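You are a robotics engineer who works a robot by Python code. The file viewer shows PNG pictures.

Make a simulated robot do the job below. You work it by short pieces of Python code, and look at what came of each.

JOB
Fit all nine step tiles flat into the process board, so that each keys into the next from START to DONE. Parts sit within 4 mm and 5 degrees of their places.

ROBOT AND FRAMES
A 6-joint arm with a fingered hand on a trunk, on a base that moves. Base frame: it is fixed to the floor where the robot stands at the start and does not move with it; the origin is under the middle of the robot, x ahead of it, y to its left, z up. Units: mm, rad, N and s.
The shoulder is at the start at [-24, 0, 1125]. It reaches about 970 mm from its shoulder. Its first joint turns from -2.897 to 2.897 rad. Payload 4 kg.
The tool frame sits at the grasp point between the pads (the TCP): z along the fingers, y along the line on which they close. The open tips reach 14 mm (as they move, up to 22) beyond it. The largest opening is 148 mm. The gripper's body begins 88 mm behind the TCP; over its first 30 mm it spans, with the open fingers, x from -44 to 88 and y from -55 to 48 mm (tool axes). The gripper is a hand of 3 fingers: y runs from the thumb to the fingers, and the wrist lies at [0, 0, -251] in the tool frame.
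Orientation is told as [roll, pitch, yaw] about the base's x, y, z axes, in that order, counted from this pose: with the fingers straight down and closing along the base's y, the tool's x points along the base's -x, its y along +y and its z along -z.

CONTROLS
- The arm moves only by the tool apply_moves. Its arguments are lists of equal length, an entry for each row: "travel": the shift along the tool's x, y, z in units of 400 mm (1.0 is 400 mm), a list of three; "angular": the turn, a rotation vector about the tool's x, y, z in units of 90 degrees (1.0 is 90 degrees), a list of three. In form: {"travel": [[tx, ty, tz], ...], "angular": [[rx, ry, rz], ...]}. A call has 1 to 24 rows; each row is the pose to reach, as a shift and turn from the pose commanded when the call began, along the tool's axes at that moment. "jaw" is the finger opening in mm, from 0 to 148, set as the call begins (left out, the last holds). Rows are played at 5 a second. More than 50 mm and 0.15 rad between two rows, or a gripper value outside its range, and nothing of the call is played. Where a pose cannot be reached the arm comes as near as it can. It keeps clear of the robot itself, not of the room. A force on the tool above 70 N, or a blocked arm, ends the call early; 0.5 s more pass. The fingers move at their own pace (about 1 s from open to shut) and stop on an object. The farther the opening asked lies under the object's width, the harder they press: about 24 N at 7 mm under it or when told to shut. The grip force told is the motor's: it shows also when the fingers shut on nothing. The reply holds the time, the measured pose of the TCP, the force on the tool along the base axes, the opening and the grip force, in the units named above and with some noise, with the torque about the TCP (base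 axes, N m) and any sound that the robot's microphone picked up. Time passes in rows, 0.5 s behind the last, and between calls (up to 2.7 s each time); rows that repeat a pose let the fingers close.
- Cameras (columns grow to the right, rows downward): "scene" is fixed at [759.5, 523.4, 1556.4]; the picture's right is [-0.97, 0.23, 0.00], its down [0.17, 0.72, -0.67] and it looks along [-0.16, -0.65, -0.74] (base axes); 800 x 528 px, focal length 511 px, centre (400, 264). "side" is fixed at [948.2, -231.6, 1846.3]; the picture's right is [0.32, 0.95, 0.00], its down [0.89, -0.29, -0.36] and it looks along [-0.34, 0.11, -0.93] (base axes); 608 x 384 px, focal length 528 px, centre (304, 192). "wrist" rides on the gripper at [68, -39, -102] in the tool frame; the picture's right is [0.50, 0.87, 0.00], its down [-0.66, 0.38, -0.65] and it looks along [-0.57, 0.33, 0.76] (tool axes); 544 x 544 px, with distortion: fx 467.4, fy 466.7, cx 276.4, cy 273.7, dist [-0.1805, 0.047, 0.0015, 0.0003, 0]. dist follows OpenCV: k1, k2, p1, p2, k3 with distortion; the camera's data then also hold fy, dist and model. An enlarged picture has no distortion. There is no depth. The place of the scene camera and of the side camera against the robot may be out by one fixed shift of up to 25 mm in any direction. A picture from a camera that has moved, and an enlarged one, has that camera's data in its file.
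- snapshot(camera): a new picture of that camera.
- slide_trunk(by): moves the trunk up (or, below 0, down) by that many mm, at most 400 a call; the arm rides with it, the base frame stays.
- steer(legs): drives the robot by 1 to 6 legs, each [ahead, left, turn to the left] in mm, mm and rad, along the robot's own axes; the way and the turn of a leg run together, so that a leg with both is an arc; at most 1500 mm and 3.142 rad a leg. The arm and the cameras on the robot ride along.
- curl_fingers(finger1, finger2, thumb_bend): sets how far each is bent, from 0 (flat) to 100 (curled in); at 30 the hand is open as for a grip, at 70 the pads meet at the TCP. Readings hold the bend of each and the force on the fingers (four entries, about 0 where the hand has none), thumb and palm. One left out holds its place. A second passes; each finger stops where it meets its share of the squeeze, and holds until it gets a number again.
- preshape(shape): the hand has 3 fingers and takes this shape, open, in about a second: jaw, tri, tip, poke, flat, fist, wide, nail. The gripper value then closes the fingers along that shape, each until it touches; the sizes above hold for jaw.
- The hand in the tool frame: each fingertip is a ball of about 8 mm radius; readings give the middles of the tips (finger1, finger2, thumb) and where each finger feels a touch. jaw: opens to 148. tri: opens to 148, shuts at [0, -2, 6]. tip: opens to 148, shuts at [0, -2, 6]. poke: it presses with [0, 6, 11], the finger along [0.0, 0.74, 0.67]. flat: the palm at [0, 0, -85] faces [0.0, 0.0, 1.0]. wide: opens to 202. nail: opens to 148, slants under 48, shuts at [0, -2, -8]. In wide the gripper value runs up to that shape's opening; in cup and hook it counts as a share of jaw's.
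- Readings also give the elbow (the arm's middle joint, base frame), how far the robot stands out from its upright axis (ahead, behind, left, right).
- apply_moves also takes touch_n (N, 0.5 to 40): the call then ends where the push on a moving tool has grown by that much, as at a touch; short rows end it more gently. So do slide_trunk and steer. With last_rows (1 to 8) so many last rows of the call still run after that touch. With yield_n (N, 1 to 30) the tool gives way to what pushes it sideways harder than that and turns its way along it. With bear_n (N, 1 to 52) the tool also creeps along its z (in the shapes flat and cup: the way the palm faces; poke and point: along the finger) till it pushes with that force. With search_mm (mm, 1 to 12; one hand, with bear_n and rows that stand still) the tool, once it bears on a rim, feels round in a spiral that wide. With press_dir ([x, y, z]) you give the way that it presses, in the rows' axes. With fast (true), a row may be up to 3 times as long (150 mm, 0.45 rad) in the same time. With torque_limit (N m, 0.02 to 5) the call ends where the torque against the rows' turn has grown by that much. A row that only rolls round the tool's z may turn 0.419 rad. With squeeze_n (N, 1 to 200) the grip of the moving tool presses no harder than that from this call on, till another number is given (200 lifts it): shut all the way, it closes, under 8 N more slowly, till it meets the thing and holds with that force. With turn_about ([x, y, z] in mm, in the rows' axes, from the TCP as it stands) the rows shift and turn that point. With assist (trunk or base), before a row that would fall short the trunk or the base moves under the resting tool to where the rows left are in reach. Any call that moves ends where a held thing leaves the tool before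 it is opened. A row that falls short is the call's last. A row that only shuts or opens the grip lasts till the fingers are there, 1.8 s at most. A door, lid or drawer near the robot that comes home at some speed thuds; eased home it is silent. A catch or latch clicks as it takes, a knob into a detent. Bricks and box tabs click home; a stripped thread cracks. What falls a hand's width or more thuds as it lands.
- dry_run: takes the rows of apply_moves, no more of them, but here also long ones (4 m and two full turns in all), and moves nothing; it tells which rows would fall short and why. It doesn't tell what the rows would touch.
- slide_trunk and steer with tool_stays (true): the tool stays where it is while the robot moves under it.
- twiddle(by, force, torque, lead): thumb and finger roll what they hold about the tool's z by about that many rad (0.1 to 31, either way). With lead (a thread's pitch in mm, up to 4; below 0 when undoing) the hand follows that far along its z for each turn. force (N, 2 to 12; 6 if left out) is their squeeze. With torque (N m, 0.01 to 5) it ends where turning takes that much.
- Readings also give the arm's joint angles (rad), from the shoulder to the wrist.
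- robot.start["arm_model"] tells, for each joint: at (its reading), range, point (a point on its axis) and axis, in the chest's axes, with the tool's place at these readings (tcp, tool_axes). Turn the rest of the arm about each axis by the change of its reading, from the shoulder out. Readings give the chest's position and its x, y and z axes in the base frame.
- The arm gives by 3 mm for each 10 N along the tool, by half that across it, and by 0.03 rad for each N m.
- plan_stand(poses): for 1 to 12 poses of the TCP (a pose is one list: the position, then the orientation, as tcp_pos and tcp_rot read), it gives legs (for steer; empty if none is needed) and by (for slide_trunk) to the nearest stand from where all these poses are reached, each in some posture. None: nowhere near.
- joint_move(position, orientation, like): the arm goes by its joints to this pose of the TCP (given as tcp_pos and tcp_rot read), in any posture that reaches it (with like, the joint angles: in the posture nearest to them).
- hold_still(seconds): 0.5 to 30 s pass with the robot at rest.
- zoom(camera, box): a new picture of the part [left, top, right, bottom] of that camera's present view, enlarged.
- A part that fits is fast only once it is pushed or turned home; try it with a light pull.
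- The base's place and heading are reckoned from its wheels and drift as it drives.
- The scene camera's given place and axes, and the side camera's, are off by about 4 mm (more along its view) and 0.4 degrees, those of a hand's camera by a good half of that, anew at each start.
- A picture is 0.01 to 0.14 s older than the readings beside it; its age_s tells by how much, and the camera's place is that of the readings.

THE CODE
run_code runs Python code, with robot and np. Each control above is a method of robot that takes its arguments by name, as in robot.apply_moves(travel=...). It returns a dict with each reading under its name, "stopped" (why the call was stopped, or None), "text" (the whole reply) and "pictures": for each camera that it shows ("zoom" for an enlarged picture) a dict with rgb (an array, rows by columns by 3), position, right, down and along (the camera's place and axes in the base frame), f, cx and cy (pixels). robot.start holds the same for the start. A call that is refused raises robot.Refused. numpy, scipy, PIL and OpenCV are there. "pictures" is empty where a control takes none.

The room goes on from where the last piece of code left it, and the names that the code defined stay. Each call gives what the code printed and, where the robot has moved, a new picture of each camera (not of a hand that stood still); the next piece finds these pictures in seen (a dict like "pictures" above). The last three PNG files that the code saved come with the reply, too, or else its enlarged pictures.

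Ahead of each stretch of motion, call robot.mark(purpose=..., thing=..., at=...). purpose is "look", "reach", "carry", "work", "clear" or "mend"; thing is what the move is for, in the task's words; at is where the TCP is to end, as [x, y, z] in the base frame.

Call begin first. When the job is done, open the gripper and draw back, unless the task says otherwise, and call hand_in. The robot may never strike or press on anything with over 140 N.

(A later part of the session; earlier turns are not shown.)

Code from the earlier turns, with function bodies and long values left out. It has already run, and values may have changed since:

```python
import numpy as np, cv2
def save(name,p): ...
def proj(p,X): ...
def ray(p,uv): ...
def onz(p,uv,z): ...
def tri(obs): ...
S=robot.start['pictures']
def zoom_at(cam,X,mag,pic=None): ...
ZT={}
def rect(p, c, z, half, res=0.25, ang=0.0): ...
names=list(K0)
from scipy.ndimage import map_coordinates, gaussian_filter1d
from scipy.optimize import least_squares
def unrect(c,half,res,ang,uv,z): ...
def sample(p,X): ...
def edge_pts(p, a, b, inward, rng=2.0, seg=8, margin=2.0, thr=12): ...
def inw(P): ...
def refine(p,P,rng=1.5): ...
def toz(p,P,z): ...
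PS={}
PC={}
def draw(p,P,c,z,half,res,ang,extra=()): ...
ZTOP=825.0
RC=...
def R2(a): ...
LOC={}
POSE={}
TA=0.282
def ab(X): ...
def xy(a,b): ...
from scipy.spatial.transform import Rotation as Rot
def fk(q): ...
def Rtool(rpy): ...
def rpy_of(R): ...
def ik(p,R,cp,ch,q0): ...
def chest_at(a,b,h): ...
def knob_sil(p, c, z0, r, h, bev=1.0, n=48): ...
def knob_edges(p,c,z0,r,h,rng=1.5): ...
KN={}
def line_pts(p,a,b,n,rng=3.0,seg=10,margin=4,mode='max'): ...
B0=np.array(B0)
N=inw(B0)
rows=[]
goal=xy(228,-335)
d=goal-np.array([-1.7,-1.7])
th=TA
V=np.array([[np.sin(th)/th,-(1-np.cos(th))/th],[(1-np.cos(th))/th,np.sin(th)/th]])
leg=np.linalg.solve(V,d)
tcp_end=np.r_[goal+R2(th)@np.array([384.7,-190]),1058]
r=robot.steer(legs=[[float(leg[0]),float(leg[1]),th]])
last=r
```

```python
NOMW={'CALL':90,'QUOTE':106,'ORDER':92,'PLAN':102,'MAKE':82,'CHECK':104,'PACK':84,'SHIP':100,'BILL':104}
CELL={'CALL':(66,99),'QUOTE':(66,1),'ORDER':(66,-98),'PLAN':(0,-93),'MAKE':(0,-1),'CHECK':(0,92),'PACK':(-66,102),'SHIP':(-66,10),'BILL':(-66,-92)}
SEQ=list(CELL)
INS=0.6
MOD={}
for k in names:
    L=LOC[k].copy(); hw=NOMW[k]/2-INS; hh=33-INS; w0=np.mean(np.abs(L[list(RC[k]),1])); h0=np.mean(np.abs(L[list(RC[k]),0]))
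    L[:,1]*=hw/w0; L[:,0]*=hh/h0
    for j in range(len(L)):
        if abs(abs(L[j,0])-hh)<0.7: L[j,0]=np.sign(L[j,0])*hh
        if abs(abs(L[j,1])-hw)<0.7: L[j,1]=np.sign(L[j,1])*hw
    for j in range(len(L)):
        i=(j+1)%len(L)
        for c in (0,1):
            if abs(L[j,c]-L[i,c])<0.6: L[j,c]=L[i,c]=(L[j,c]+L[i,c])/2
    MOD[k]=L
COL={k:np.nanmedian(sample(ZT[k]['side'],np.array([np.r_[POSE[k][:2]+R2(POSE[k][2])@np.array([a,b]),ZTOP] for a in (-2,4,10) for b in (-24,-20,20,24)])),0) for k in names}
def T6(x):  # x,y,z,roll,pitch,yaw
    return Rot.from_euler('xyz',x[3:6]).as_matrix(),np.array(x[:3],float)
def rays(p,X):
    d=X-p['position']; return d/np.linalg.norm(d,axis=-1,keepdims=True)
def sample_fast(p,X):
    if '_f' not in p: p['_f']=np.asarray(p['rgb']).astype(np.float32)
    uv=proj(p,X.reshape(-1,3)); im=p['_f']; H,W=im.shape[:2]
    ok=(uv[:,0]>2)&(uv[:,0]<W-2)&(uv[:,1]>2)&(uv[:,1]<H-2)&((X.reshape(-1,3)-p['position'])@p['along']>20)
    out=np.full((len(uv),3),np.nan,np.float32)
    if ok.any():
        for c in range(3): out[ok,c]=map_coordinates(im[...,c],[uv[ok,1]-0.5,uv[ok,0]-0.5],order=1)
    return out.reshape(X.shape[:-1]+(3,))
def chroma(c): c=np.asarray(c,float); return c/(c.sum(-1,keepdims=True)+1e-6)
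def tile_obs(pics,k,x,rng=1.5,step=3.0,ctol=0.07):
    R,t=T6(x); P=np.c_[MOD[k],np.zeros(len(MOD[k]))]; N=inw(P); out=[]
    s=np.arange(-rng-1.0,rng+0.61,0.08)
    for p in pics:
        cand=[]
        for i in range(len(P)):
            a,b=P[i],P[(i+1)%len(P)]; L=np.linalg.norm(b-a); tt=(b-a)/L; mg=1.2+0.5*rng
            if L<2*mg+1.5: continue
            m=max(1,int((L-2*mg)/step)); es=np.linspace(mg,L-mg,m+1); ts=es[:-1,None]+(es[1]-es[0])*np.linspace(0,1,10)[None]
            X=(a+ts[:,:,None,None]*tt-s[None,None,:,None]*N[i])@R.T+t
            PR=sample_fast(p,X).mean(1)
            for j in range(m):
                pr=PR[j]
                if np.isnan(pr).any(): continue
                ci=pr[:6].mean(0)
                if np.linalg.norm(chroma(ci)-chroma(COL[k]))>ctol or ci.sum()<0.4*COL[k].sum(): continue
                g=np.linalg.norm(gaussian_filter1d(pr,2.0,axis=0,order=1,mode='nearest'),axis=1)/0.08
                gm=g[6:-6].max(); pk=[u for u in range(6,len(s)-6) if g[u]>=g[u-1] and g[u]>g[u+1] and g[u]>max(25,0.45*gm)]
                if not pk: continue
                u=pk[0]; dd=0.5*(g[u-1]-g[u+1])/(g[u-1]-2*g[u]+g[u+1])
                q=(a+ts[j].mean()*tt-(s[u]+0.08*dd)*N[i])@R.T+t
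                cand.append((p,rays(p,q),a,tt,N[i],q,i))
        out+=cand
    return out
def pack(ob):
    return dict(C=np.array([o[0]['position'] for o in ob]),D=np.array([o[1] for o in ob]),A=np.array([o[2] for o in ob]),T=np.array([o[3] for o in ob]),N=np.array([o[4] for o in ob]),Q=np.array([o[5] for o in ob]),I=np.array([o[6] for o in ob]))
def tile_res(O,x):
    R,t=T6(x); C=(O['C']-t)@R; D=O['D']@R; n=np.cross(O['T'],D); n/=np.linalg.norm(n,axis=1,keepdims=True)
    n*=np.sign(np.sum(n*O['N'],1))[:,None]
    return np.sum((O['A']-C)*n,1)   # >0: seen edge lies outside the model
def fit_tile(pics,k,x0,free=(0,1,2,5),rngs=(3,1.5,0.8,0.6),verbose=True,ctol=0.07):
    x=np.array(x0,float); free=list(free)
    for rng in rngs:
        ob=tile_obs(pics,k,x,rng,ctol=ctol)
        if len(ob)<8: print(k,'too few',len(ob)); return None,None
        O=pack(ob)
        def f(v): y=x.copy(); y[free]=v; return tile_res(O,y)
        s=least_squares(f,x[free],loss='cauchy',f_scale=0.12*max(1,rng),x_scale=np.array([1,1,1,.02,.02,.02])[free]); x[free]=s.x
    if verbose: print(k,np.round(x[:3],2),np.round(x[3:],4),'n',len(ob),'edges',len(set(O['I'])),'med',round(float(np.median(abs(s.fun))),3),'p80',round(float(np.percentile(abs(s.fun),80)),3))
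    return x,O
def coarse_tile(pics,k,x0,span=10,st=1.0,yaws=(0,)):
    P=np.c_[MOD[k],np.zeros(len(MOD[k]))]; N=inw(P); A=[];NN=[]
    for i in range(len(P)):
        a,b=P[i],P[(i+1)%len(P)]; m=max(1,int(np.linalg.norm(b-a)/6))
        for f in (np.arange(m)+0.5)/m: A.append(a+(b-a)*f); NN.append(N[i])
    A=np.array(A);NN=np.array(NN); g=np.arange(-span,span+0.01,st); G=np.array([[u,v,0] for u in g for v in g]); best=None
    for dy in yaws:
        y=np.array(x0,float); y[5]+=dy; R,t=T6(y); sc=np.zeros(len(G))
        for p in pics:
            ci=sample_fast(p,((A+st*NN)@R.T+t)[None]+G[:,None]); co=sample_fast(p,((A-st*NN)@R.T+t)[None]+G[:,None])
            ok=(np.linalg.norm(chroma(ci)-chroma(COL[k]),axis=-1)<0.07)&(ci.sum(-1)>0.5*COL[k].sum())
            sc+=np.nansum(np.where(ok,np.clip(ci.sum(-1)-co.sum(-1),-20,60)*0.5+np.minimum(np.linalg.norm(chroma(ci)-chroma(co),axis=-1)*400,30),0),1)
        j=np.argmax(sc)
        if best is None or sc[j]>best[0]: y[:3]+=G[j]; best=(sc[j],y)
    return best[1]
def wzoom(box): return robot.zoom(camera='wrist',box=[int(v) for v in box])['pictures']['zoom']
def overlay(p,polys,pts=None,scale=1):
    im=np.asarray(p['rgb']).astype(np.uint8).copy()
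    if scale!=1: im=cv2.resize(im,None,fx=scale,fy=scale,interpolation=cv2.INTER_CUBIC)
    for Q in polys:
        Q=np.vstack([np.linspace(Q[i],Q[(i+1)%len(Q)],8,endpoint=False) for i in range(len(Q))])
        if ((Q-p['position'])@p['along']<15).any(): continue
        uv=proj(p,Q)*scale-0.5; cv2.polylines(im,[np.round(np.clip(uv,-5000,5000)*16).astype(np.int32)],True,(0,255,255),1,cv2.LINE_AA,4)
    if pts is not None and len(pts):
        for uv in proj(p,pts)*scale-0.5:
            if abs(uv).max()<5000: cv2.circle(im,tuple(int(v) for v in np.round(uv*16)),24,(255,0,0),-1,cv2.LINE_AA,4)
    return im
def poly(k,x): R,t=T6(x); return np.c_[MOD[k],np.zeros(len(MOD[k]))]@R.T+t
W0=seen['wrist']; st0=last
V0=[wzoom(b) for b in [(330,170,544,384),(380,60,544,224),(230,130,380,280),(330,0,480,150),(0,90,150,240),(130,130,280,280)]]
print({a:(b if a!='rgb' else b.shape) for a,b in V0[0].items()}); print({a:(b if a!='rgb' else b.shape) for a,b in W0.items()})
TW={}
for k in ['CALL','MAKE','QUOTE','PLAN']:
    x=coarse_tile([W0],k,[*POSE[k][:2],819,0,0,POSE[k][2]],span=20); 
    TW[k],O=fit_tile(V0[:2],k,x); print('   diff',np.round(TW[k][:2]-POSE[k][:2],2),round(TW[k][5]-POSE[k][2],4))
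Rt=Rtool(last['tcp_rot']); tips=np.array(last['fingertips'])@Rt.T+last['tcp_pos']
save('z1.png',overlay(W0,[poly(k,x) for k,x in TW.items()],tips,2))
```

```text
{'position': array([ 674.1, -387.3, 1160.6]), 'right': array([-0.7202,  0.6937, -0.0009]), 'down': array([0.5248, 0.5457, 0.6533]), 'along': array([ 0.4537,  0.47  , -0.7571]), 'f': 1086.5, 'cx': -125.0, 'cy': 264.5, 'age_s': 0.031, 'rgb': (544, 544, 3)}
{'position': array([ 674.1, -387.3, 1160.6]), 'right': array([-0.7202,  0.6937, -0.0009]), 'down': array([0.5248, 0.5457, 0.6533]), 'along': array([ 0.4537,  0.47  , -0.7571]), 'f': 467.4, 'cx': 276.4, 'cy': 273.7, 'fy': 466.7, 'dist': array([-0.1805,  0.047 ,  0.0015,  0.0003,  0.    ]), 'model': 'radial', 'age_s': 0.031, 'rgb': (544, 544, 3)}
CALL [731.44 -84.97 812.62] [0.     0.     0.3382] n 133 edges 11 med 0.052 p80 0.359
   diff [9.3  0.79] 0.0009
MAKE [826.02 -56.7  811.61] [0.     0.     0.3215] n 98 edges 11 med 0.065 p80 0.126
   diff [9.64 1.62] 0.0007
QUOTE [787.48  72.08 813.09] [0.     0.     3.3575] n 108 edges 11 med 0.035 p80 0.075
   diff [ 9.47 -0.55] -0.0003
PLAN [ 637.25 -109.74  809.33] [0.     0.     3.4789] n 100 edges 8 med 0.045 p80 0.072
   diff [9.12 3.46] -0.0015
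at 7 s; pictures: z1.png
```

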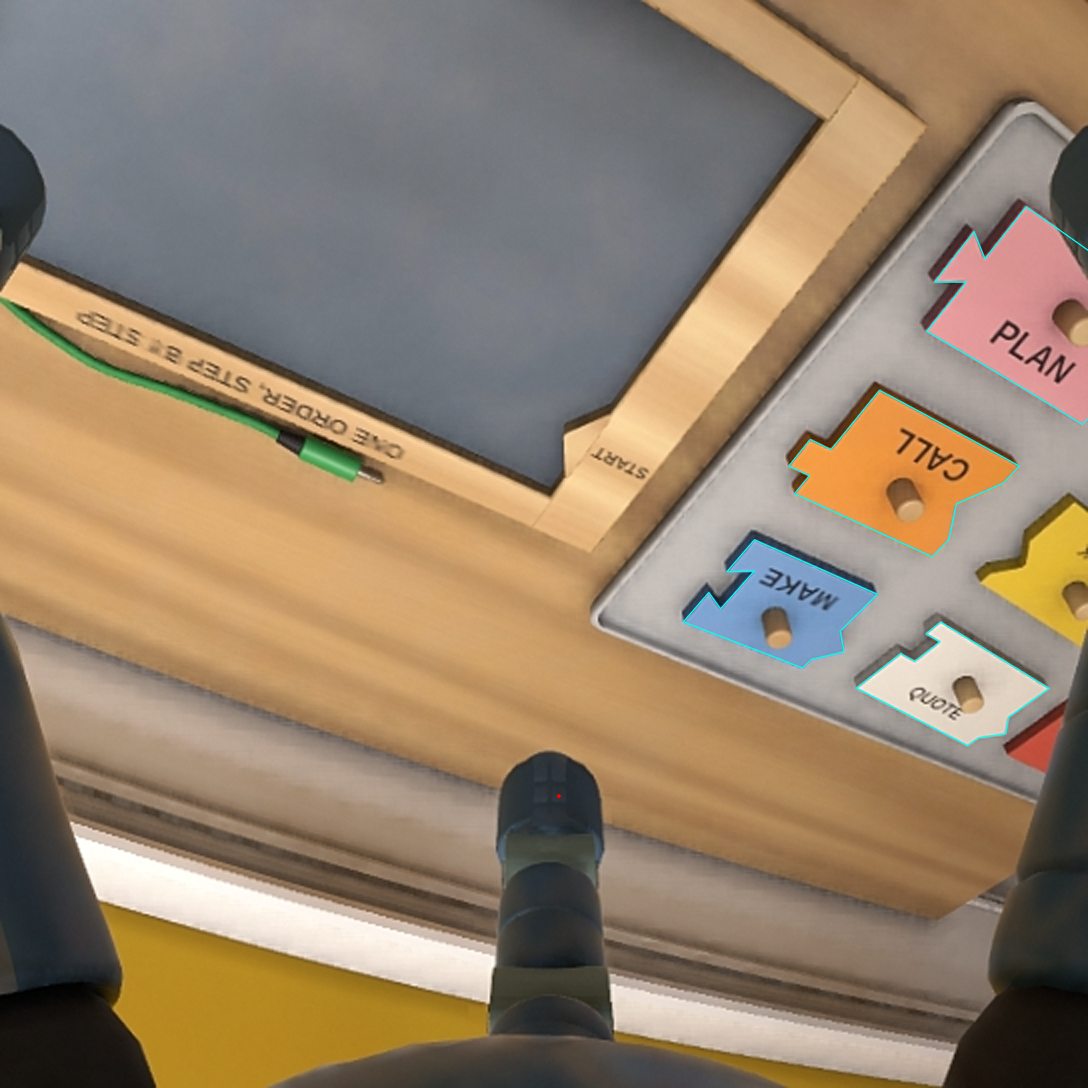

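```python
OB={k:pack(tile_obs(V0[:2],k,TW[k],0.6)) for k in TW}
c0=np.array([720.,-60.])
def mapped(k,v):
    R=Rot.from_euler('xyz',[v[4],v[5],v[3]]).as_matrix(); t=np.r_[c0+v[:2],v[2]]+R@np.r_[POSE[k][:2]-c0,0]
    return np.r_[t,Rot.from_matrix(R@Rot.from_euler('z',POSE[k][2]).as_matrix()).as_euler('xyz')]
for nf in (4,6):
    s=least_squares(lambda v:np.concatenate([tile_res(OB[k],mapped(k,np.r_[v,np.zeros(6-nf)])) for k in OB]),[9,0,812,0,0,0][:nf],loss='cauchy',f_scale=0.3)
    print(np.round(s.x,4),np.median(abs(s.fun)))
    if nf==4: REG=np.r_[s.x,0,0]
# board model: frame origin in the middle of the floor; walls are rounded boxes
BG=dict(H=199.,W=289.,D=9.,rho=1.4)
def walls(g):
    h,w=g['H']/2,g['W']/2
    return [(np.array([h,w,0]),np.array([h,-w,0]),np.array([-1.,0,0])),(np.array([h,-w,0]),np.array([-h,-w,0]),np.array([0,1.,0])),
            (np.array([-h,-w,0]),np.array([-h,w,0]),np.array([1.,0,0])),(np.array([-h,w,0]),np.array([42,w,0]),np.array([0,-1.,0]))]
def wall_off(C,A,N,g):
    # how far inside the wall's foot line the visible floor ends, for a camera at C (board frame)
    u=np.sum((C-A)*N,-1); z=C[...,2]; out=[]
    for zc in (g['rho'],g['D']-g['rho']):
        du=u+g['rho']; dz=z-zc; th=np.arctan2(-du,dz)+np.arcsin(g['rho']/np.hypot(du,dz)); out.append(u+z*np.tan(th))
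    return np.maximum(*out)
def board_obs(pics,x,g,rng=2.0,step=4.0,skip=None):
    R,t=T6(x); out=[]; s=np.arange(-rng-1.0,rng+0.61,0.08)
    for p in pics:
        C=(p['position']-t)@R
        for i,(a,b,n) in enumerate(walls(g)):
            L=np.linalg.norm(b-a); tt=(b-a)/L; off=wall_off(C,a,n,g); m=int((L-12)/step); es=np.linspace(6,L-6,m+1); ts=es[:-1,None]+(es[1]-es[0])*np.linspace(0,1,10)[None]
            PR=sample_fast(p,(a+off*n+ts[:,:,None,None]*tt-s[None,None,:,None]*n)@R.T+t).mean(1)
            for j in range(m):
                pr=PR[j]
                if np.isnan(pr).any(): continue
                ci=pr[:6].mean(0); co=pr[-8:].mean(0)
                if not(ci[2]>0.93*ci[0] and ci[2]<1.6*ci[0] and ci.sum()>90): continue
                if not(co[0]>1.15*co[2]): continue
                gq=np.linalg.norm(gaussian_filter1d(pr,2.0,axis=0,order=1,mode='nearest'),axis=1)/0.08
                gm=gq[6:-6].max(); pk=[u for u in range(6,len(s)-6) if gq[u]>=gq[u-1] and gq[u]>gq[u+1] and gq[u]>max(20,0.3*gm)]
                if not pk: continue
                u=pk[0]; dd=0.5*(gq[u-1]-gq[u+1])/(gq[u-1]-2*gq[u]+gq[u+1])
                q=(a+ts[j].mean()*tt+(off-s[u]-0.08*dd)*n)@R.T+t
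                out.append((p,rays(p,q),a,tt,n,q,i))
    return out
def board_res(O,x,g):
    R,t=T6(x); C=(O['C']-t)@R; D=O['D']@R; Wl=walls(g); A=np.array([w[0] for w in Wl])[O['I']]; N=O['N']
    X=C-D*(C[:,2]/D[:,2])[:,None]
    return np.sum((X-A)*N,1)-wall_off(C,A,N,g)
def fit_board(pics,x0,g,free=(0,1,5),rngs=(6,3,1.5,0.8),verbose=True):
    x=np.array(x0,float); free=list(free)
    for rng in rngs:
        O=pack(board_obs(pics,x,g,rng))
        def f(v): y=x.copy(); y[free]=v; return board_res(O,y,g)
        s=least_squares(f,x[free],loss='cauchy',f_scale=0.12*max(1,rng),x_scale=np.array([1,1,1,.01,.01,.01])[free]); x[free]=s.x
    if verbose: print('board',np.round(x[:3],2),np.round(x[3:],4),[(i,int((O['I']==i).sum()),round(float(np.median(s.fun[O['I']==i])),2)) for i in sorted(set(O['I'].tolist()))],'med',round(float(np.median(abs(s.fun))),3))
    return x,O
Bc=B0.mean(0)
BW,OBW=fit_board(V0[2:],[Bc[0]+REG[0],Bc[1]+REG[1],REG[2],0,0,0.283],BG)
BW2,_=fit_board(V0[2:],BW,BG,free=(0,1,2,5),rngs=(1.5,0.8))
def bpoly(x,g,z=0): R,t=T6(x); h,w=g['H']/2,g['W']/2; return np.array([[h,w,z],[h,-w,z],[-h,-w,z],[-h,w,z]])@R.T+t
save('z1.png',np.vstack([np.hstack([overlay(p,[bpoly(BW,BG)],OBW['Q']) for p in V0[i:i+2]]) for i in (2,4)]))
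```

```text
[ 9.372200e+00  1.152500e+00  8.122193e+02 -2.100000e-03] 0.12321209407798506
[ 9.350000e+00  1.045900e+00  8.123054e+02 -3.000000e-03 -2.800000e-03
 -2.400000e-03] 0.10457701402347652
board [ 802.58 -365.56  812.22] [0.     0.     0.2848] [(0, 75, 0.01), (2, 16, 0.45), (3, 36, 0.0)] med 0.013
board [ 803.   -365.12  811.41] [0.     0.     0.2848] [(0, 75, -0.0), (2, 16, -0.01), (3, 36, -0.0)] med 0.01
at 7 s; pictures: z1.png
```

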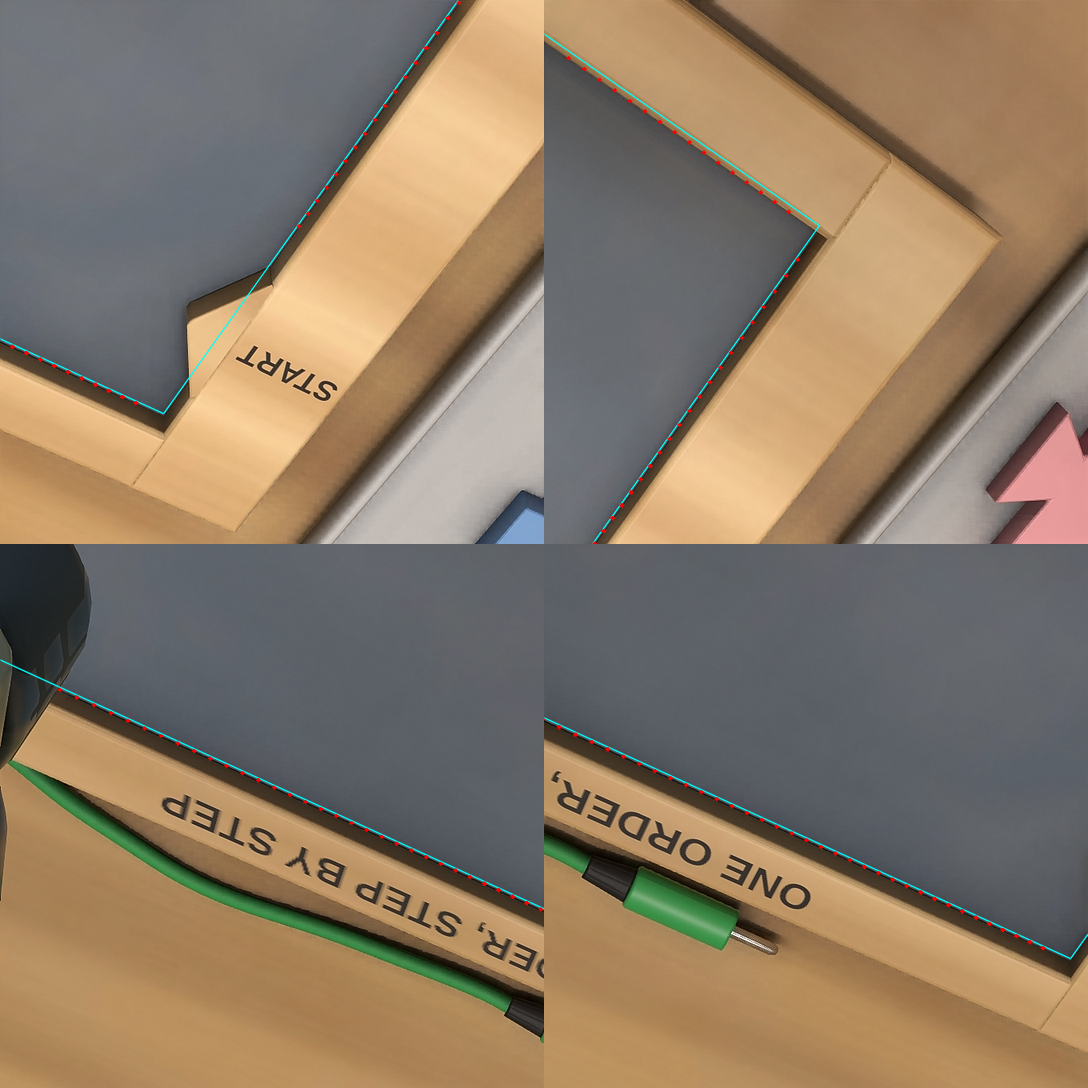

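```python
CMD=dict(p=np.array(last['tcp_pos'],float),R=Rtool(last['tcp_rot']))
LOG=[]
def rows_to(poses):
    tr=[(CMD['R'].T@(p-CMD['p'])/400).tolist() for p,R in poses]
    an=[(Rot.from_matrix(CMD['R'].T@R).as_rotvec()/(np.pi/2)).tolist() for p,R in poses]
    return tr,an
def play(poses,rotvecs=None,**kw):
    global last
    tr,an=rows_to(poses)
    if rotvecs is not None: an=[(np.array(v)/(np.pi/2)).tolist() for v in rotvecs]
    r=robot.apply_moves(travel=tr,angular=an,**kw); last=r
    if r['stopped']: CMD['p']=np.array(r['tcp_pos'],float); CMD['R']=Rtool(r['tcp_rot'])
    else: CMD['p'],CMD['R']=np.array(poses[-1][0],float),poses[-1][1]
    LOG.append((r['t'],CMD['p'].copy(),rpy_of(CMD['R']),r['tcp_pos'],r['tcp_rot']))
    print('t',r['t'],'tcp',r['tcp_pos'],r['tcp_rot'],'err',np.round(np.array(r['tcp_pos'])-CMD['p'],1),np.round(Rot.from_matrix(Rtool(r['tcp_rot'])@CMD['R'].T).as_rotvec(),4),'F',r['wrist_force'],'M',r['torque'],'open',r['opening'],'grip',r['grip_force'],'| stopped:',r['stopped'])
    return r
def ease(u): return 0.5*(1-np.cos(np.pi*u))*0.75+0.25*u
def bez(P,u):
    P=[np.array(p,float) for p in P]
    while len(P)>1: P=[P[i]*(1-u)+P[i+1]*u for i in range(len(P)-1)]
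    return P[0]
def curve(ctrl,n):
    us=np.linspace(0,1,400); X=np.array([bez(ctrl,u) for u in us]); s=np.r_[0,np.cumsum(np.linalg.norm(np.diff(X,axis=0),axis=1))]
    e=ease(np.arange(1,n+1)/n); return np.stack([np.interp(e*s[-1],s,X[:,c]) for c in range(3)],-1),e,s[-1]
def slerp(Ra,Rb,e): return Ra@Rot.from_rotvec(Rot.from_matrix(Ra.T@Rb).as_rotvec()*e).as_matrix()
def knob_of(x): R,t=T6(x); return t+R@np.array([6.,0,0])
TP={k:mapped(k,REG) for k in names}
kx=knob_of(TP['CALL']); goal=kx+[0,0,16.5+32]; Rg=Rtool([0,0,TP['CALL'][5]])
X,e,L=curve([CMD['p'],goal+[0,-20,90],goal],11); poses=[(x,slerp(CMD['R'],Rg,u)) for x,u in zip(X,e)]
print(goal,L,np.round(np.linalg.norm(np.diff(np.vstack([CMD['p'],X]),axis=0),axis=1)))
tr,an=rows_to(poses); print(robot.dry_run(travel=tr,angular=an)['text'])
robot.mark(purpose='reach',thing='step tile CALL',at=(kx+[0,0,16.5]).tolist())
r=play(poses,jaw=36); print(r['text'])
```

```text
[737.12058618 -82.63587013 860.71929822] 324.4839913903798 [12. 22. 30. 37. 41. 42. 41. 36. 30. 22. 12.]
every row is in reach
fingertips at the last pose, as now bent (base frame): [[656.0, -67.0, 855.0], [790.0, -20.0, 855.0], [763.0, -160.0, 855.0]]
t 10.1 tcp [736.2, -81.4, 861.1] [0.0, -0.004, 0.329] err [-0.9  1.2  0.4] [ 0.0013 -0.0038 -0.0061] F [0.0, 0.1, -0.2] M [-0.01, 0.02, 0.02] open 34.8 grip 0.0 | stopped: None
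t: 10.1
tcp_pos: [736.2, -81.4, 861.1]
tcp_rot: [0.0, -0.004, 0.329]
wrist_force: [0.0, 0.1, -0.2]
torque: [-0.01, 0.02, 0.02]
opening: 34.8
grip_force: 0.0
shape: jaw
bend: [61.0, 61.0, 61.0]
finger forces: [0.1, 0.0, 0.1, 0.0, 0.0, 0.1]
fingertips: [[20.6, 11.5, 6.2], [-21.2, 12.7, 6.1], [0.4, -26.5, 6.0]]
joint angles: [-0.089, 0.572, 0.0, 1.883, -0.023, 0.552, -1.513]
elbow: [536.1, -163.9, 1384.2]
joints allow a turn about the tool's z of: [4.538, -1.396]
trunk travel left (down, up): [-275.0, 42.0]
robot x, y, heading: [306.9, -250.5, 0.283]
stands out: [520.0, 278.0, 356.0, 260.0]
chest position: [253.0, -266.5, 1129.0]
chest axes: [[0.9525, 0.2744, -0.1321], [-0.2768, 0.9609, 0.0], [0.1269, 0.0366, 0.9912]]
stops so far: 1
at 10 s; pictures: scene, wrist, side
```

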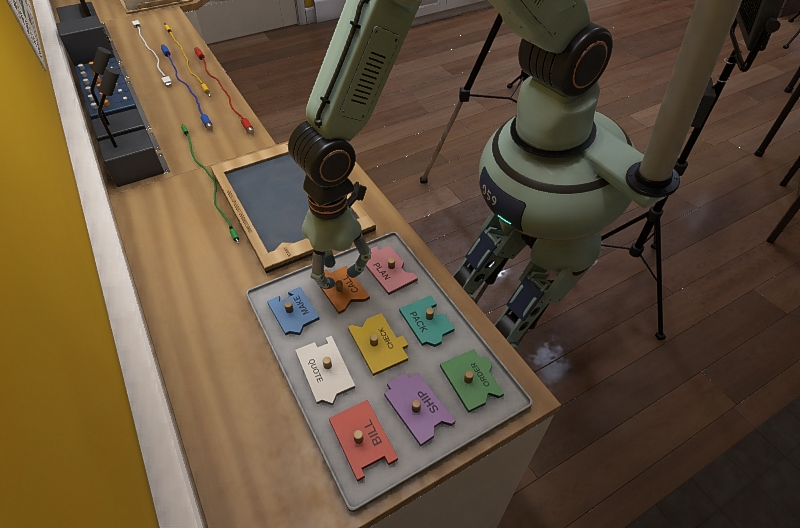

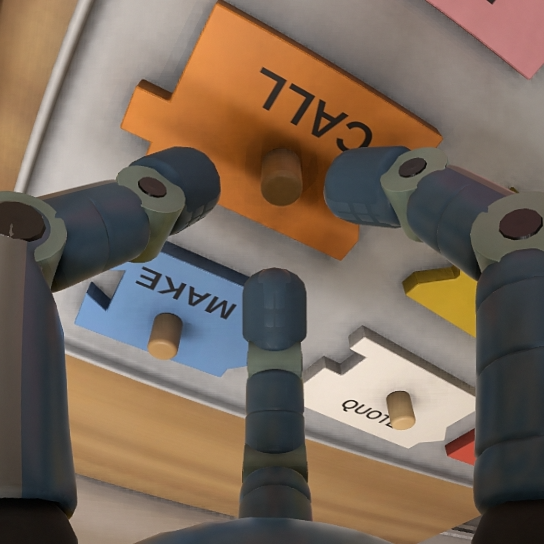

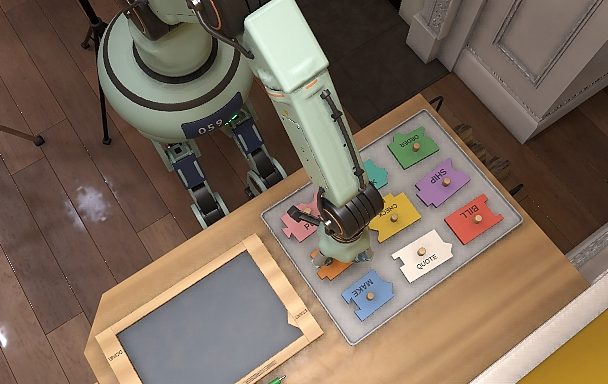

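```python
def grid(n=3):
    w=544/n; return [wzoom([round(i*w),round(j*w),round((i+1)*w),round((j+1)*w)]) for j in range(n) for i in range(n)]
G1=grid(); W1=seen['wrist']; st1=last
T1={}
for k in ['CALL','MAKE','QUOTE','PLAN']:
    x,O=fit_tile(G1,k,TP[k],free=(0,1,2,5) if k!='PLAN' else (0,1,5),rngs=(4,2,1,0.6)); T1[k]=x
    if x is not None: print('   diff',np.round(x-TP[k],3))
x6,O=fit_tile(G1,'CALL',T1['CALL'],free=range(6),rngs=(0.6,))
Rt=Rtool(last['tcp_rot']); tips=np.array(last['fingertips'])@Rt.T+last['tcp_pos']
z=wzoom([120,90,440,410]); im=overlay(z,[poly('CALL',T1['CALL'])],np.vstack([tips,O['Q']]),2)
for t in tips:
    uv=proj(z,t)[0]*2; cv2.circle(im,(int(uv[0]),int(uv[1])),int(2*8*z['f']/((t-z['position'])@z['along'])),(255,255,0),1,cv2.LINE_AA)
save('z1.png',im)
print('knob in tool frame',(knob_of(T1['CALL'])-last['tcp_pos'])@Rt)
```

```text
CALL [731.39 -83.4  811.27] [0.     0.     0.3379] n 44 edges 9 med 0.047 p80 0.195
   diff [-0.063  1.212 -0.944  0.     0.     0.003]
MAKE [825.83 -56.59 811.98] [0.     0.     0.3228] n 57 edges 9 med 0.021 p80 0.083
   diff [ 0.075  0.789 -0.239  0.     0.     0.004]
QUOTE [786.5   72.31 812.88] [ 0.      0.     -2.9258] n 92 edges 11 med 0.045 p80 0.259
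   diff [-1.154 -1.355  0.663  0.     0.     0.002]
PLAN [ 637.06 -111.87  812.22] [ 0.      0.     -2.7996] n 17 edges 2 med 0.027 p80 0.06
   diff [-0.329 -0.02   0.     0.     0.     0.005]
CALL [731.38 -83.42 811.27] [-0.011   0.0016  0.336 ] n 45 edges 9 med 0.031 p80 0.226
knob in tool frame [-0.60402033 -0.28315417 49.82787322]
at 10 s; pictures: z1.png
```

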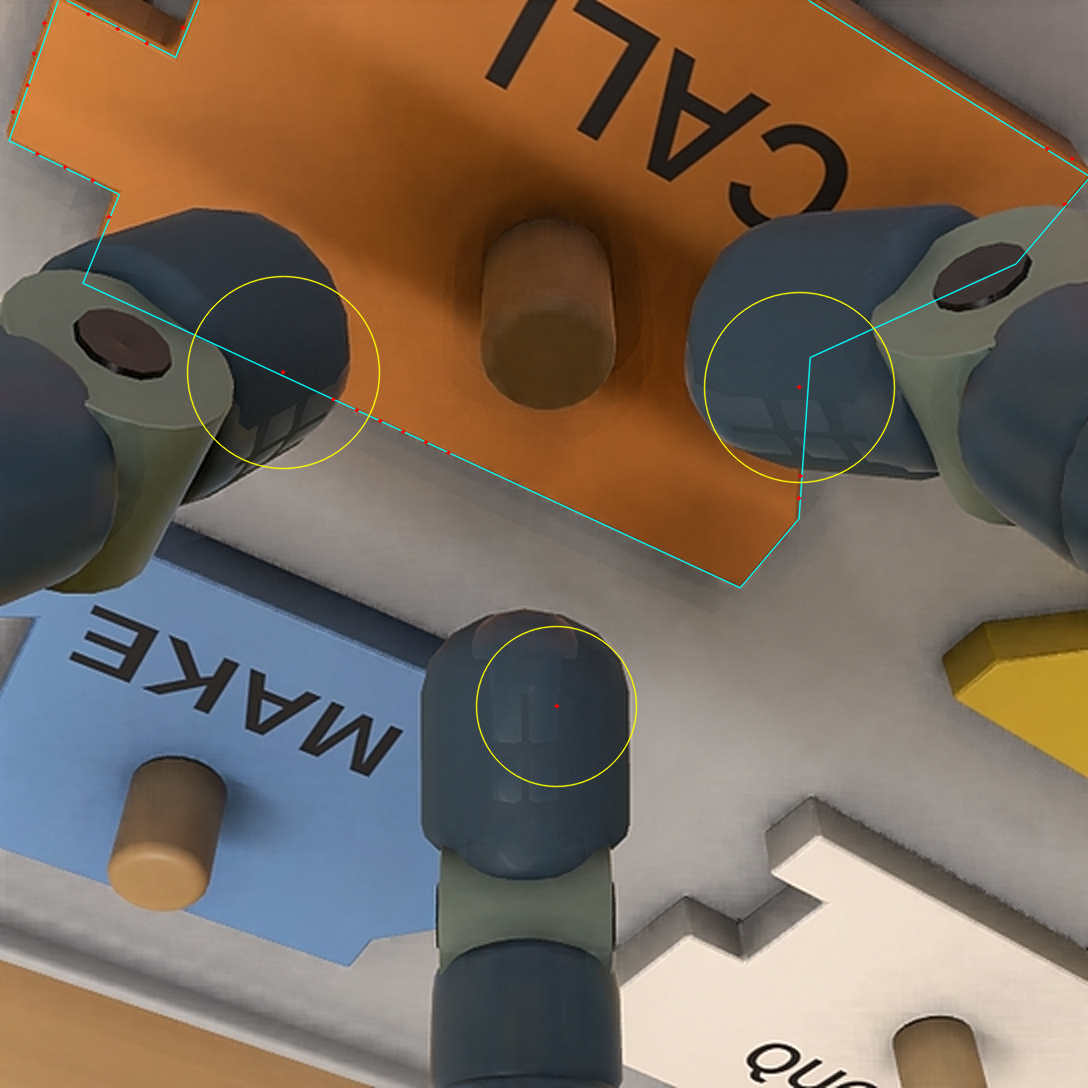

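```python
DELTA=np.array([-1.25,-2.15,0.])   # where a centred knob shows in camera-derived tool coordinates
def cur(): return np.array(last['tcp_pos'],float),Rtool(last['tcp_rot'])
p,Rt=cur(); kx=knob_of(T1['CALL'])
goal=kx-Rt@DELTA+[0,0,17]; gc=CMD['p']+(goal-p); print(goal,gc)
Rg=CMD['R']
X,e,L=curve([CMD['p'],gc+[0,0,22],gc],6)
r=play([(x,Rg) for x in X],touch_n=3)
if not r['stopped']:
    r=play([(CMD['p'],CMD['R'])]*2,jaw=4)
print(r['text'])
G2=grid(); st2=last
x,O=fit_tile(G2,'CALL',T1['CALL'],free=range(6),rngs=(4,2,1,0.6))
p,Rt=cur(); print('knob in tool frame',(knob_of(x)-p)@Rt); T2=x
save('z1.png',overlay(wzoom([0,0,544,544]),[poly('CALL',x)],O['Q'],2))
```

```text
[735.17412089 -79.77759631 828.26994149] [736.09470707 -81.01346644 827.88923971]
t 11.9 tcp [736.6, -82.5, 827.9] [0.0, -0.004, 0.329] err [ 0.5 -1.5  0. ] [ 0.0013 -0.0038 -0.0061] F [0.8, -0.7, 1.0] M [0.02, -0.03, -0.03] open 35.2 grip 0.1 | stopped: None
t 13.6 tcp [736.5, -82.6, 827.9] [0.0, -0.005, 0.329] err [ 0.4 -1.6  0. ] [ 0.0016 -0.0047 -0.0061] F [0.3, -0.1, 0.4] M [0.04, -0.02, 0.01] open 9.3 grip 18.6 | stopped: None
t: 13.6
tcp_pos: [736.5, -82.6, 827.9]
tcp_rot: [0.0, -0.005, 0.329]
wrist_force: [0.3, -0.1, 0.4]
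mean force: [0.02, -0.17, 0.16]
torque: [0.04, -0.02, 0.01]
opening: 9.3
grip_force: 18.6
shape: jaw
bend: [68.0, 68.0, 69.0]
finger forces: [15.2, 16.1, 0.0, 0.0, 15.9, 0.0]
fingertips: [[11.3, 6.5, 4.7], [-12.0, 6.1, 4.7], [-0.2, -8.4, 4.5]]
touch: [[7.0, 4.4, 4.5], [-7.3, 4.6, 4.6], [0.8, -4.4, 4.9]]
joint angles: [-0.089, 0.646, 0.0, 1.873, -0.024, 0.487, -1.51]
elbow: [551.4, -157.2, 1366.4]
joints allow a turn about the tool's z of: [4.538, -1.396]
trunk travel left (down, up): [-275.0, 42.0]
robot x, y, heading: [306.9, -250.5, 0.283]
stands out: [514.0, 278.0, 356.0, 260.0]
chest position: [253.1, -266.5, 1129.0]
chest axes: [[0.9525, 0.2744, -0.1323], [-0.2768, 0.9609, 0.0], [0.1271, 0.0366, 0.9912]]
stops so far: 1
CALL [729.94 -83.49 811.48] [-0.0585  0.0351  0.3348] n 32 edges 6 med 0.014 p80 0.088
knob in tool frame [ 0.57824241  1.3127158  16.63179567]
at 14 s; pictures: scene, wrist, side, z1.png
```

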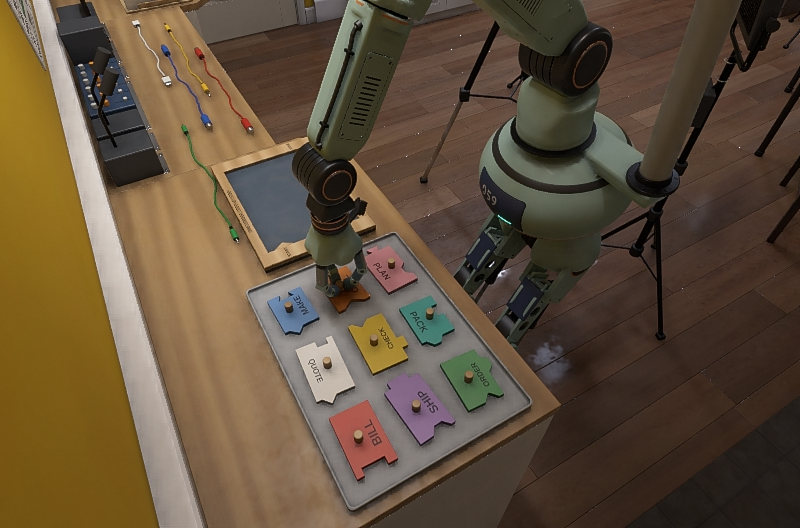

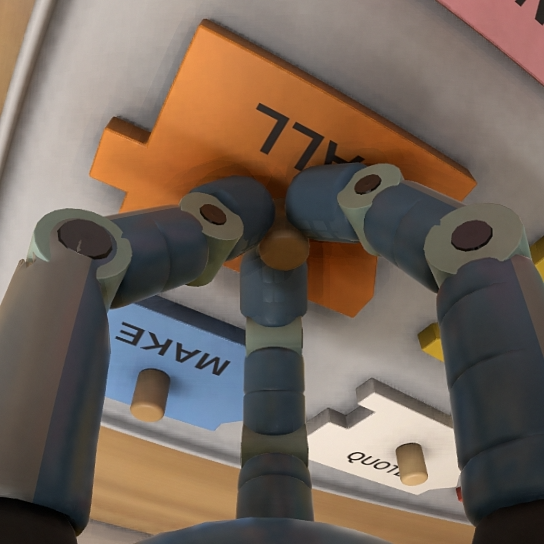

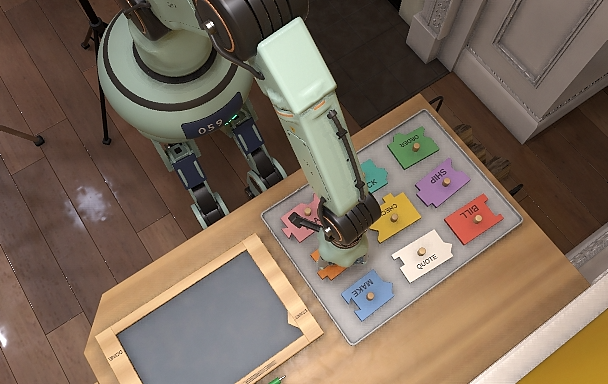

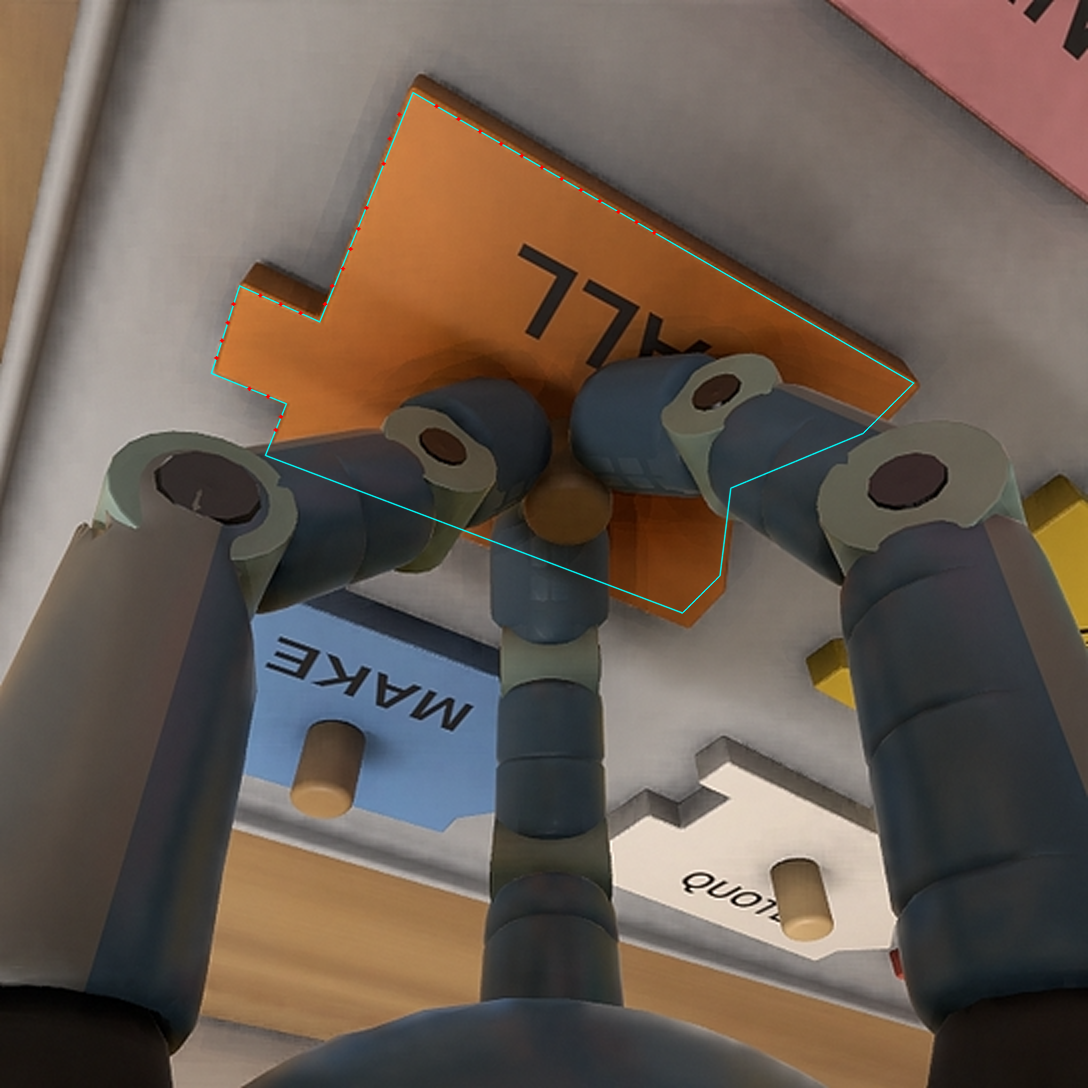

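```python
FULL=wzoom([0,0,544,544]); FI=dict(f=FULL['f'],cx=FULL['cx'],cy=FULL['cy']); print(FI)
MASK=np.zeros((1088,1088),np.uint8)
for P in [[(0,690),(80,520),(105,470),(125,440),(175,428),(250,445),(385,425),(400,400),(440,385),(490,375),(530,385),(555,420),(555,465),(525,490),(495,510),(455,560),(420,578),(395,578),(260,615),(255,760),(215,900),(205,1020),(170,1055),(170,1088),(0,1088)],
 [(568,430),(580,385),(620,362),(700,350),(760,350),(782,385),(850,400),(890,422),(960,420),(1010,450),(1030,520),(1088,660),(1088,1088),(935,1088),(900,980),(840,600),(780,560),(715,520),(695,498),(610,495),(580,470)],
 [(490,520),(525,480),(560,440),(612,490),(612,620),(605,760),(625,1000),(480,1000),(497,700)],[(260,1088),(400,1020),(560,995),(720,1020),(860,1088)]]:
    cv2.fillPoly(MASK,[np.array(P,np.int32)],1)
MASK=cv2.dilate(MASK,cv2.getStructuringElement(cv2.MORPH_ELLIPSE,(41,41)))
USE_MASK=[True]
def masked(p,X):
    if not USE_MASK[0] or not p.get('wrist',True): return np.zeros(len(X),bool)
    d=X-p['position']; w=d@p['along']; u=2*(FI['f']*(d@p['right'])/w+FI['cx']); v=2*(FI['f']*(d@p['down'])/w+FI['cy'])
    return MASK[np.clip(v,0,1087).astype(int),np.clip(u,0,1087).astype(int)]>0
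def hsv(c): return cv2.cvtColor(np.float32(np.reshape(c,(-1,1,3)))/255,cv2.COLOR_RGB2HSV).reshape(-1,3)
def is_col(k,c):
    h,s,v=hsv(c).T; h0,s0,v0=hsv(COL[k])[0]; dh=abs((h-h0+180)%360-180)
    if k=='QUOTE': return (s<0.33)&(v>0.33)&((dh<35)|(s<0.08))
    return (dh<16)&(s>0.65*s0)&(v>0.22*v0)
def tile_obs(pics,k,x,rng=1.5,step=2.5,ctol=None,hide=None):
    R,t=T6(x); P=np.c_[MOD[k],np.zeros(len(MOD[k]))]; N=inw(P); out=[]
    s=np.arange(-rng-0.9,rng+0.55,0.06); kb=t+R@np.array([6.,0,0]); ax=R[:,2]
    for p in pics:
        for i in range(len(P)):
            a,b=P[i],P[(i+1)%len(P)]; L=np.linalg.norm(b-a); tt=(b-a)/L; mg=1.3+0.5*rng
            if L<2*mg+1.5: continue
            m=max(1,int((L-2*mg)/step)); es=np.linspace(mg,L-mg,m+1); ts=es[:-1,None]+(es[1]-es[0])*np.linspace(0,1,10)[None]
            M=(a+ts.mean(1)[:,None]*tt)@R.T+t; uv=proj(p,M); H,W=p['rgb'].shape[:2]
            vis=(uv[:,0]>0)&(uv[:,0]<W)&(uv[:,1]>0)&(uv[:,1]<H)&~masked(p,M)
            D=rays(p,M)
            for hh in (4,9,14,18): vis&=np.linalg.norm(np.cross(kb+ax*hh-p['position'],D),axis=1)>9.5
            if hide is not None: vis&=~hide(p,M)
            if not vis.any(): continue
            ts=ts[vis]; PR=sample_fast(p,(a+ts[:,:,None,None]*tt-s[None,None,:,None]*N[i])@R.T+t).mean(1)
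            for j in range(len(ts)):
                pr=PR[j]
                if np.isnan(pr).any(): continue
                ci=pr[:6].mean(0)
                if not is_col(k,ci)[0]: continue
                g=np.linalg.norm(gaussian_filter1d(pr,2.0,axis=0,order=1,mode='nearest'),axis=1)/0.06
                gm=g[6:-6].max(); pk=[u for u in range(6,len(s)-6) if g[u]>=g[u-1] and g[u]>g[u+1] and g[u]>max(25,0.45*gm)]
                if not pk: continue
                u=pk[0]; dd=0.5*(g[u-1]-g[u+1])/(g[u-1]-2*g[u]+g[u+1])
                q=(a+ts[j].mean()*tt-(s[u]+0.06*dd)*N[i])@R.T+t
                out.append((p,rays(p,q),a,tt,N[i],q,i))
    return out
x,O=fit_tile(G2,'CALL',T1['CALL'],free=range(6),rngs=(4,2,1,0.6)); T2=x
r_=tile_res(O,x); print([(i,int((O['I']==i).sum()),round(float(np.median(r_[O['I']==i])),2)) for i in sorted(set(O['I'].tolist()))])
x4,O4=fit_tile(G2,'CALL',T1['CALL'],rngs=(4,2,1,0.6))
r_=tile_res(O4,x4); print([(i,int((O4['I']==i).sum()),round(float(np.median(r_[O4['I']==i])),2)) for i in sorted(set(O4['I'].tolist()))])
p,Rt=cur(); print('knob in tool frame',(knob_of(x)-p)@Rt,(knob_of(x4)-p)@Rt)
for k in ['MAKE','QUOTE']: y,_=fit_tile(G2,k,T1[k],free=(0,1,5),rngs=(3,1,0.6)); print(np.round(y-T1[k],3))
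def jerr(st,cp,cR):
    ch=np.array(st['chest axes']).T; c=np.array(st['chest position'])
    qm,_=ik(np.array(st['tcp_pos']),Rtool(st['tcp_rot']),c,ch,st['joint angles']); qc,_=ik(cp,cR,c,ch,qm)
    return qm,qc
for st,l in [(st1,LOG[0]),(st2,LOG[2])]:
    qm,qc=jerr(st,l[1],Rtool(l[2])); print(np.round(qm,4),np.round(qm-qc,4),np.round(np.array(st['joint angles'])-qm,4))
save('z1.png',overlay(FULL,[poly('CALL',x)],O['Q'],2))
```

```text
{'f': 408.4, 'cx': 277.1, 'cy': 275.3}
CALL [729.91 -83.67 813.02] [-0.0091  0.0038  0.3485] n 64 edges 10 med 0.038 p80 0.137
[(0, 5, -0.0), (1, 1, 0.11), (2, 2, -0.27), (3, 5, 0.02), (4, 3, 0.02), (5, 11, -0.44), (6, 32, 0.0), (7, 1, 0.03), (9, 3, -0.05), (10, 1, 0.18)]
CALL [730.05 -83.7  812.66] [0.     0.     0.3517] n 64 edges 10 med 0.026 p80 0.154
[(0, 5, -0.08), (1, 1, 0.13), (2, 2, -0.07), (3, 5, 0.1), (4, 3, -0.14), (5, 11, -0.57), (6, 32, 0.0), (7, 1, 0.21), (9, 3, -0.05), (10, 1, 0.07)]
knob in tool frame [ 0.65660734  1.23169377 14.89557413] [ 0.53406015  1.17807603 15.23866775]
MAKE [824.87 -56.78 811.98] [0.     0.     0.3201] n 23 edges 4 med 0.027 p80 0.033
[-0.957 -0.194  0.     0.     0.    -0.003]
QUOTE [785.5   73.2  812.88] [ 0.      0.     -2.9173] n 60 edges 8 med 0.085 p80 0.202
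[-1.007  0.888  0.     0.     0.     0.008]
[-0.0911  0.5747  0.      1.8786 -0.0231  0.5525 -1.5093] [-0.0032 -0.0031  0.      0.0053 -0.0013 -0.0062  0.0104] [ 0.0021 -0.0027  0.      0.0044  0.0001 -0.0005 -0.0037]
[-0.0879  0.6451  0.      1.8729 -0.0252  0.4866 -1.5099] [ 0.0032 -0.0022  0.      0.0054  0.0001 -0.0082  0.0029] [-0.0011  0.0009  0.      0.0001  0.0012  0.0004 -0.0001]
at 14 s; pictures: z1.png
```

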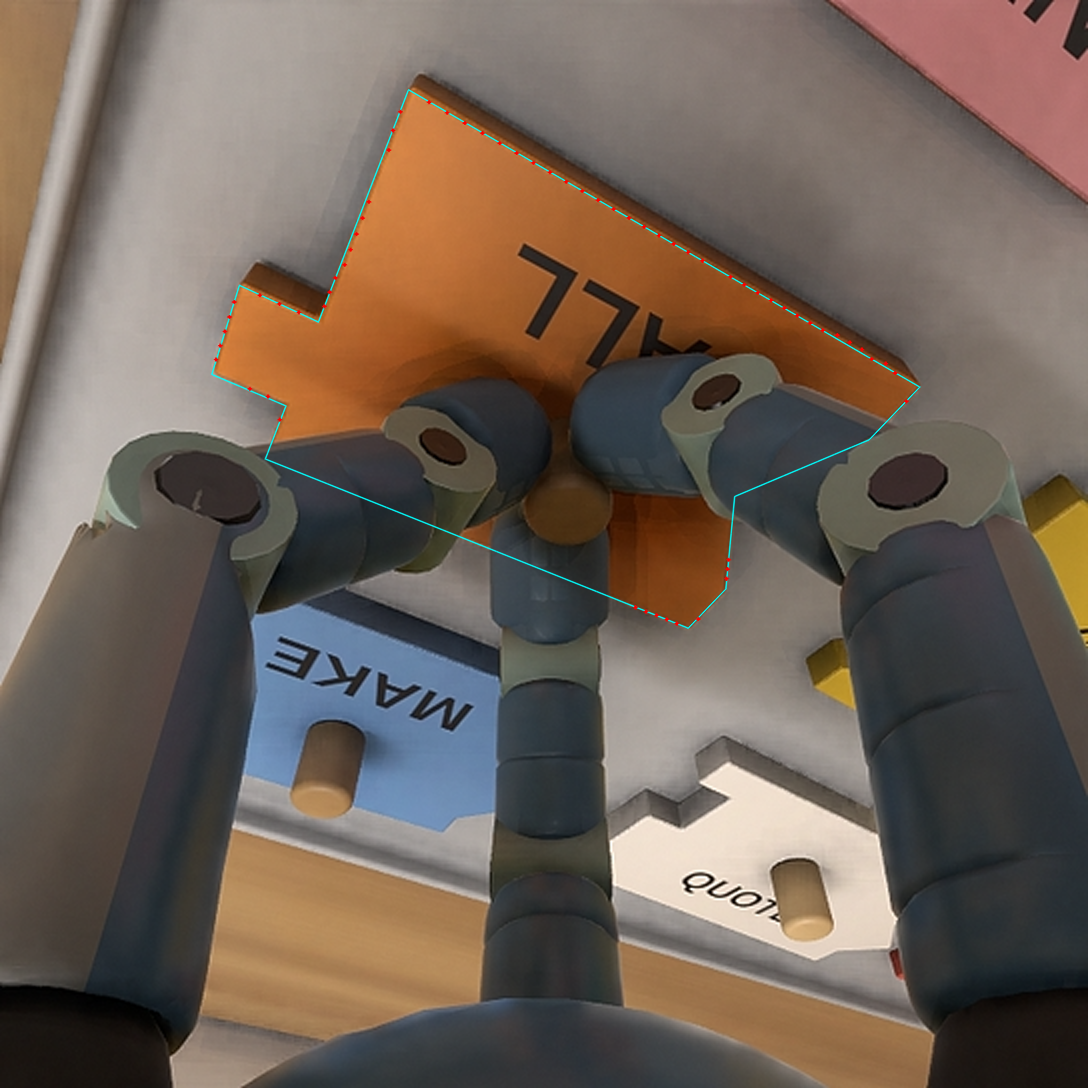

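```python
za=wzoom([85,100,175,190]); zb=wzoom([165,5,255,95]); zc=wzoom([315,245,405,335]); zd=wzoom([410,135,500,225])
save('z1.png',np.vstack([np.hstack([za['rgb'],zb['rgb']]),np.hstack([zc['rgb'],zd['rgb']])]))
def prof(pics,k,x,i,f=0.5,span=2.0):
    R,t=T6(x); P=np.c_[MOD[k],np.zeros(len(MOD[k]))]; N=inw(P); a,b=P[i],P[(i+1)%len(P)]; L=np.linalg.norm(b-a); tt=(b-a)/L
    s=np.arange(-span,span,0.04); ts=L*f+np.linspace(-2,2,20)
    for p in pics:
        pr=sample_fast(p,(a+ts[:,None,None]*tt-s[None,:,None]*N[i])@R.T+t).mean(0)
        if not np.isnan(pr).any():
            g=np.linalg.norm(gaussian_filter1d(pr,1.2,axis=0,order=1,mode='nearest'),axis=1)/0.04
            C=(p['position']-t)@R; sl=-((C-a)@N[i])/C[2]
            print(i,'slope(out+)',round(sl,2),[(round(float(s[j]),2),int(g[j])) for j in range(1,len(s)-1) if g[j]>g[j-1] and g[j]>=g[j+1] and g[j]>25]); return pr
ims=[]
for i,f in [(2,.5),(3,.5),(4,.5),(5,.2),(5,.85),(6,.1),(6,.9),(0,.08),(10,.5),(9,.8)]:
    pr=prof([za,zb,zc,zd],'CALL',x4,i,f)
    if pr is not None: ims.append(np.repeat(np.repeat(pr[None],40,0),8,1))
save('z2.png',np.vstack(ims))
```

```text
3 slope(out+) -0.14 [(-0.32, 149), (0.12, 535), (0.36, 67), (0.52, 78), (0.92, 76)]
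4 slope(out+) 0.56 [(-0.44, 101), (-0.16, 204), (0.16, 178), (0.48, 234)]
5 slope(out+) -0.04 [(-0.64, 155), (-0.36, 70), (0.0, 381), (0.36, 68), (0.8, 94)]
5 slope(out+) -0.04 [(-0.68, 135), (-0.44, 175), (-0.16, 536), (0.16, 90), (0.6, 128), (1.24, 28)]
6 slope(out+) 0.26 [(-0.08, 196), (0.2, 89), (0.32, 84), (0.44, 93), (0.6, 203)]
6 slope(out+) 0.26 [(0.08, 101), (0.2, 110), (0.48, 158)]
0 slope(out+) -0.81 [(-0.36, 37), (-0.16, 200), (0.0, 230), (0.56, 86), (1.36, 83)]
10 slope(out+) -0.71 [(0.12, 398), (1.12, 54), (1.52, 34)]
9 slope(out+) -0.22 [(-0.28, 91), (-0.08, 336), (0.64, 46), (0.84, 39), (1.04, 38)]
at 14 s; pictures: z1.png, z2.png
```

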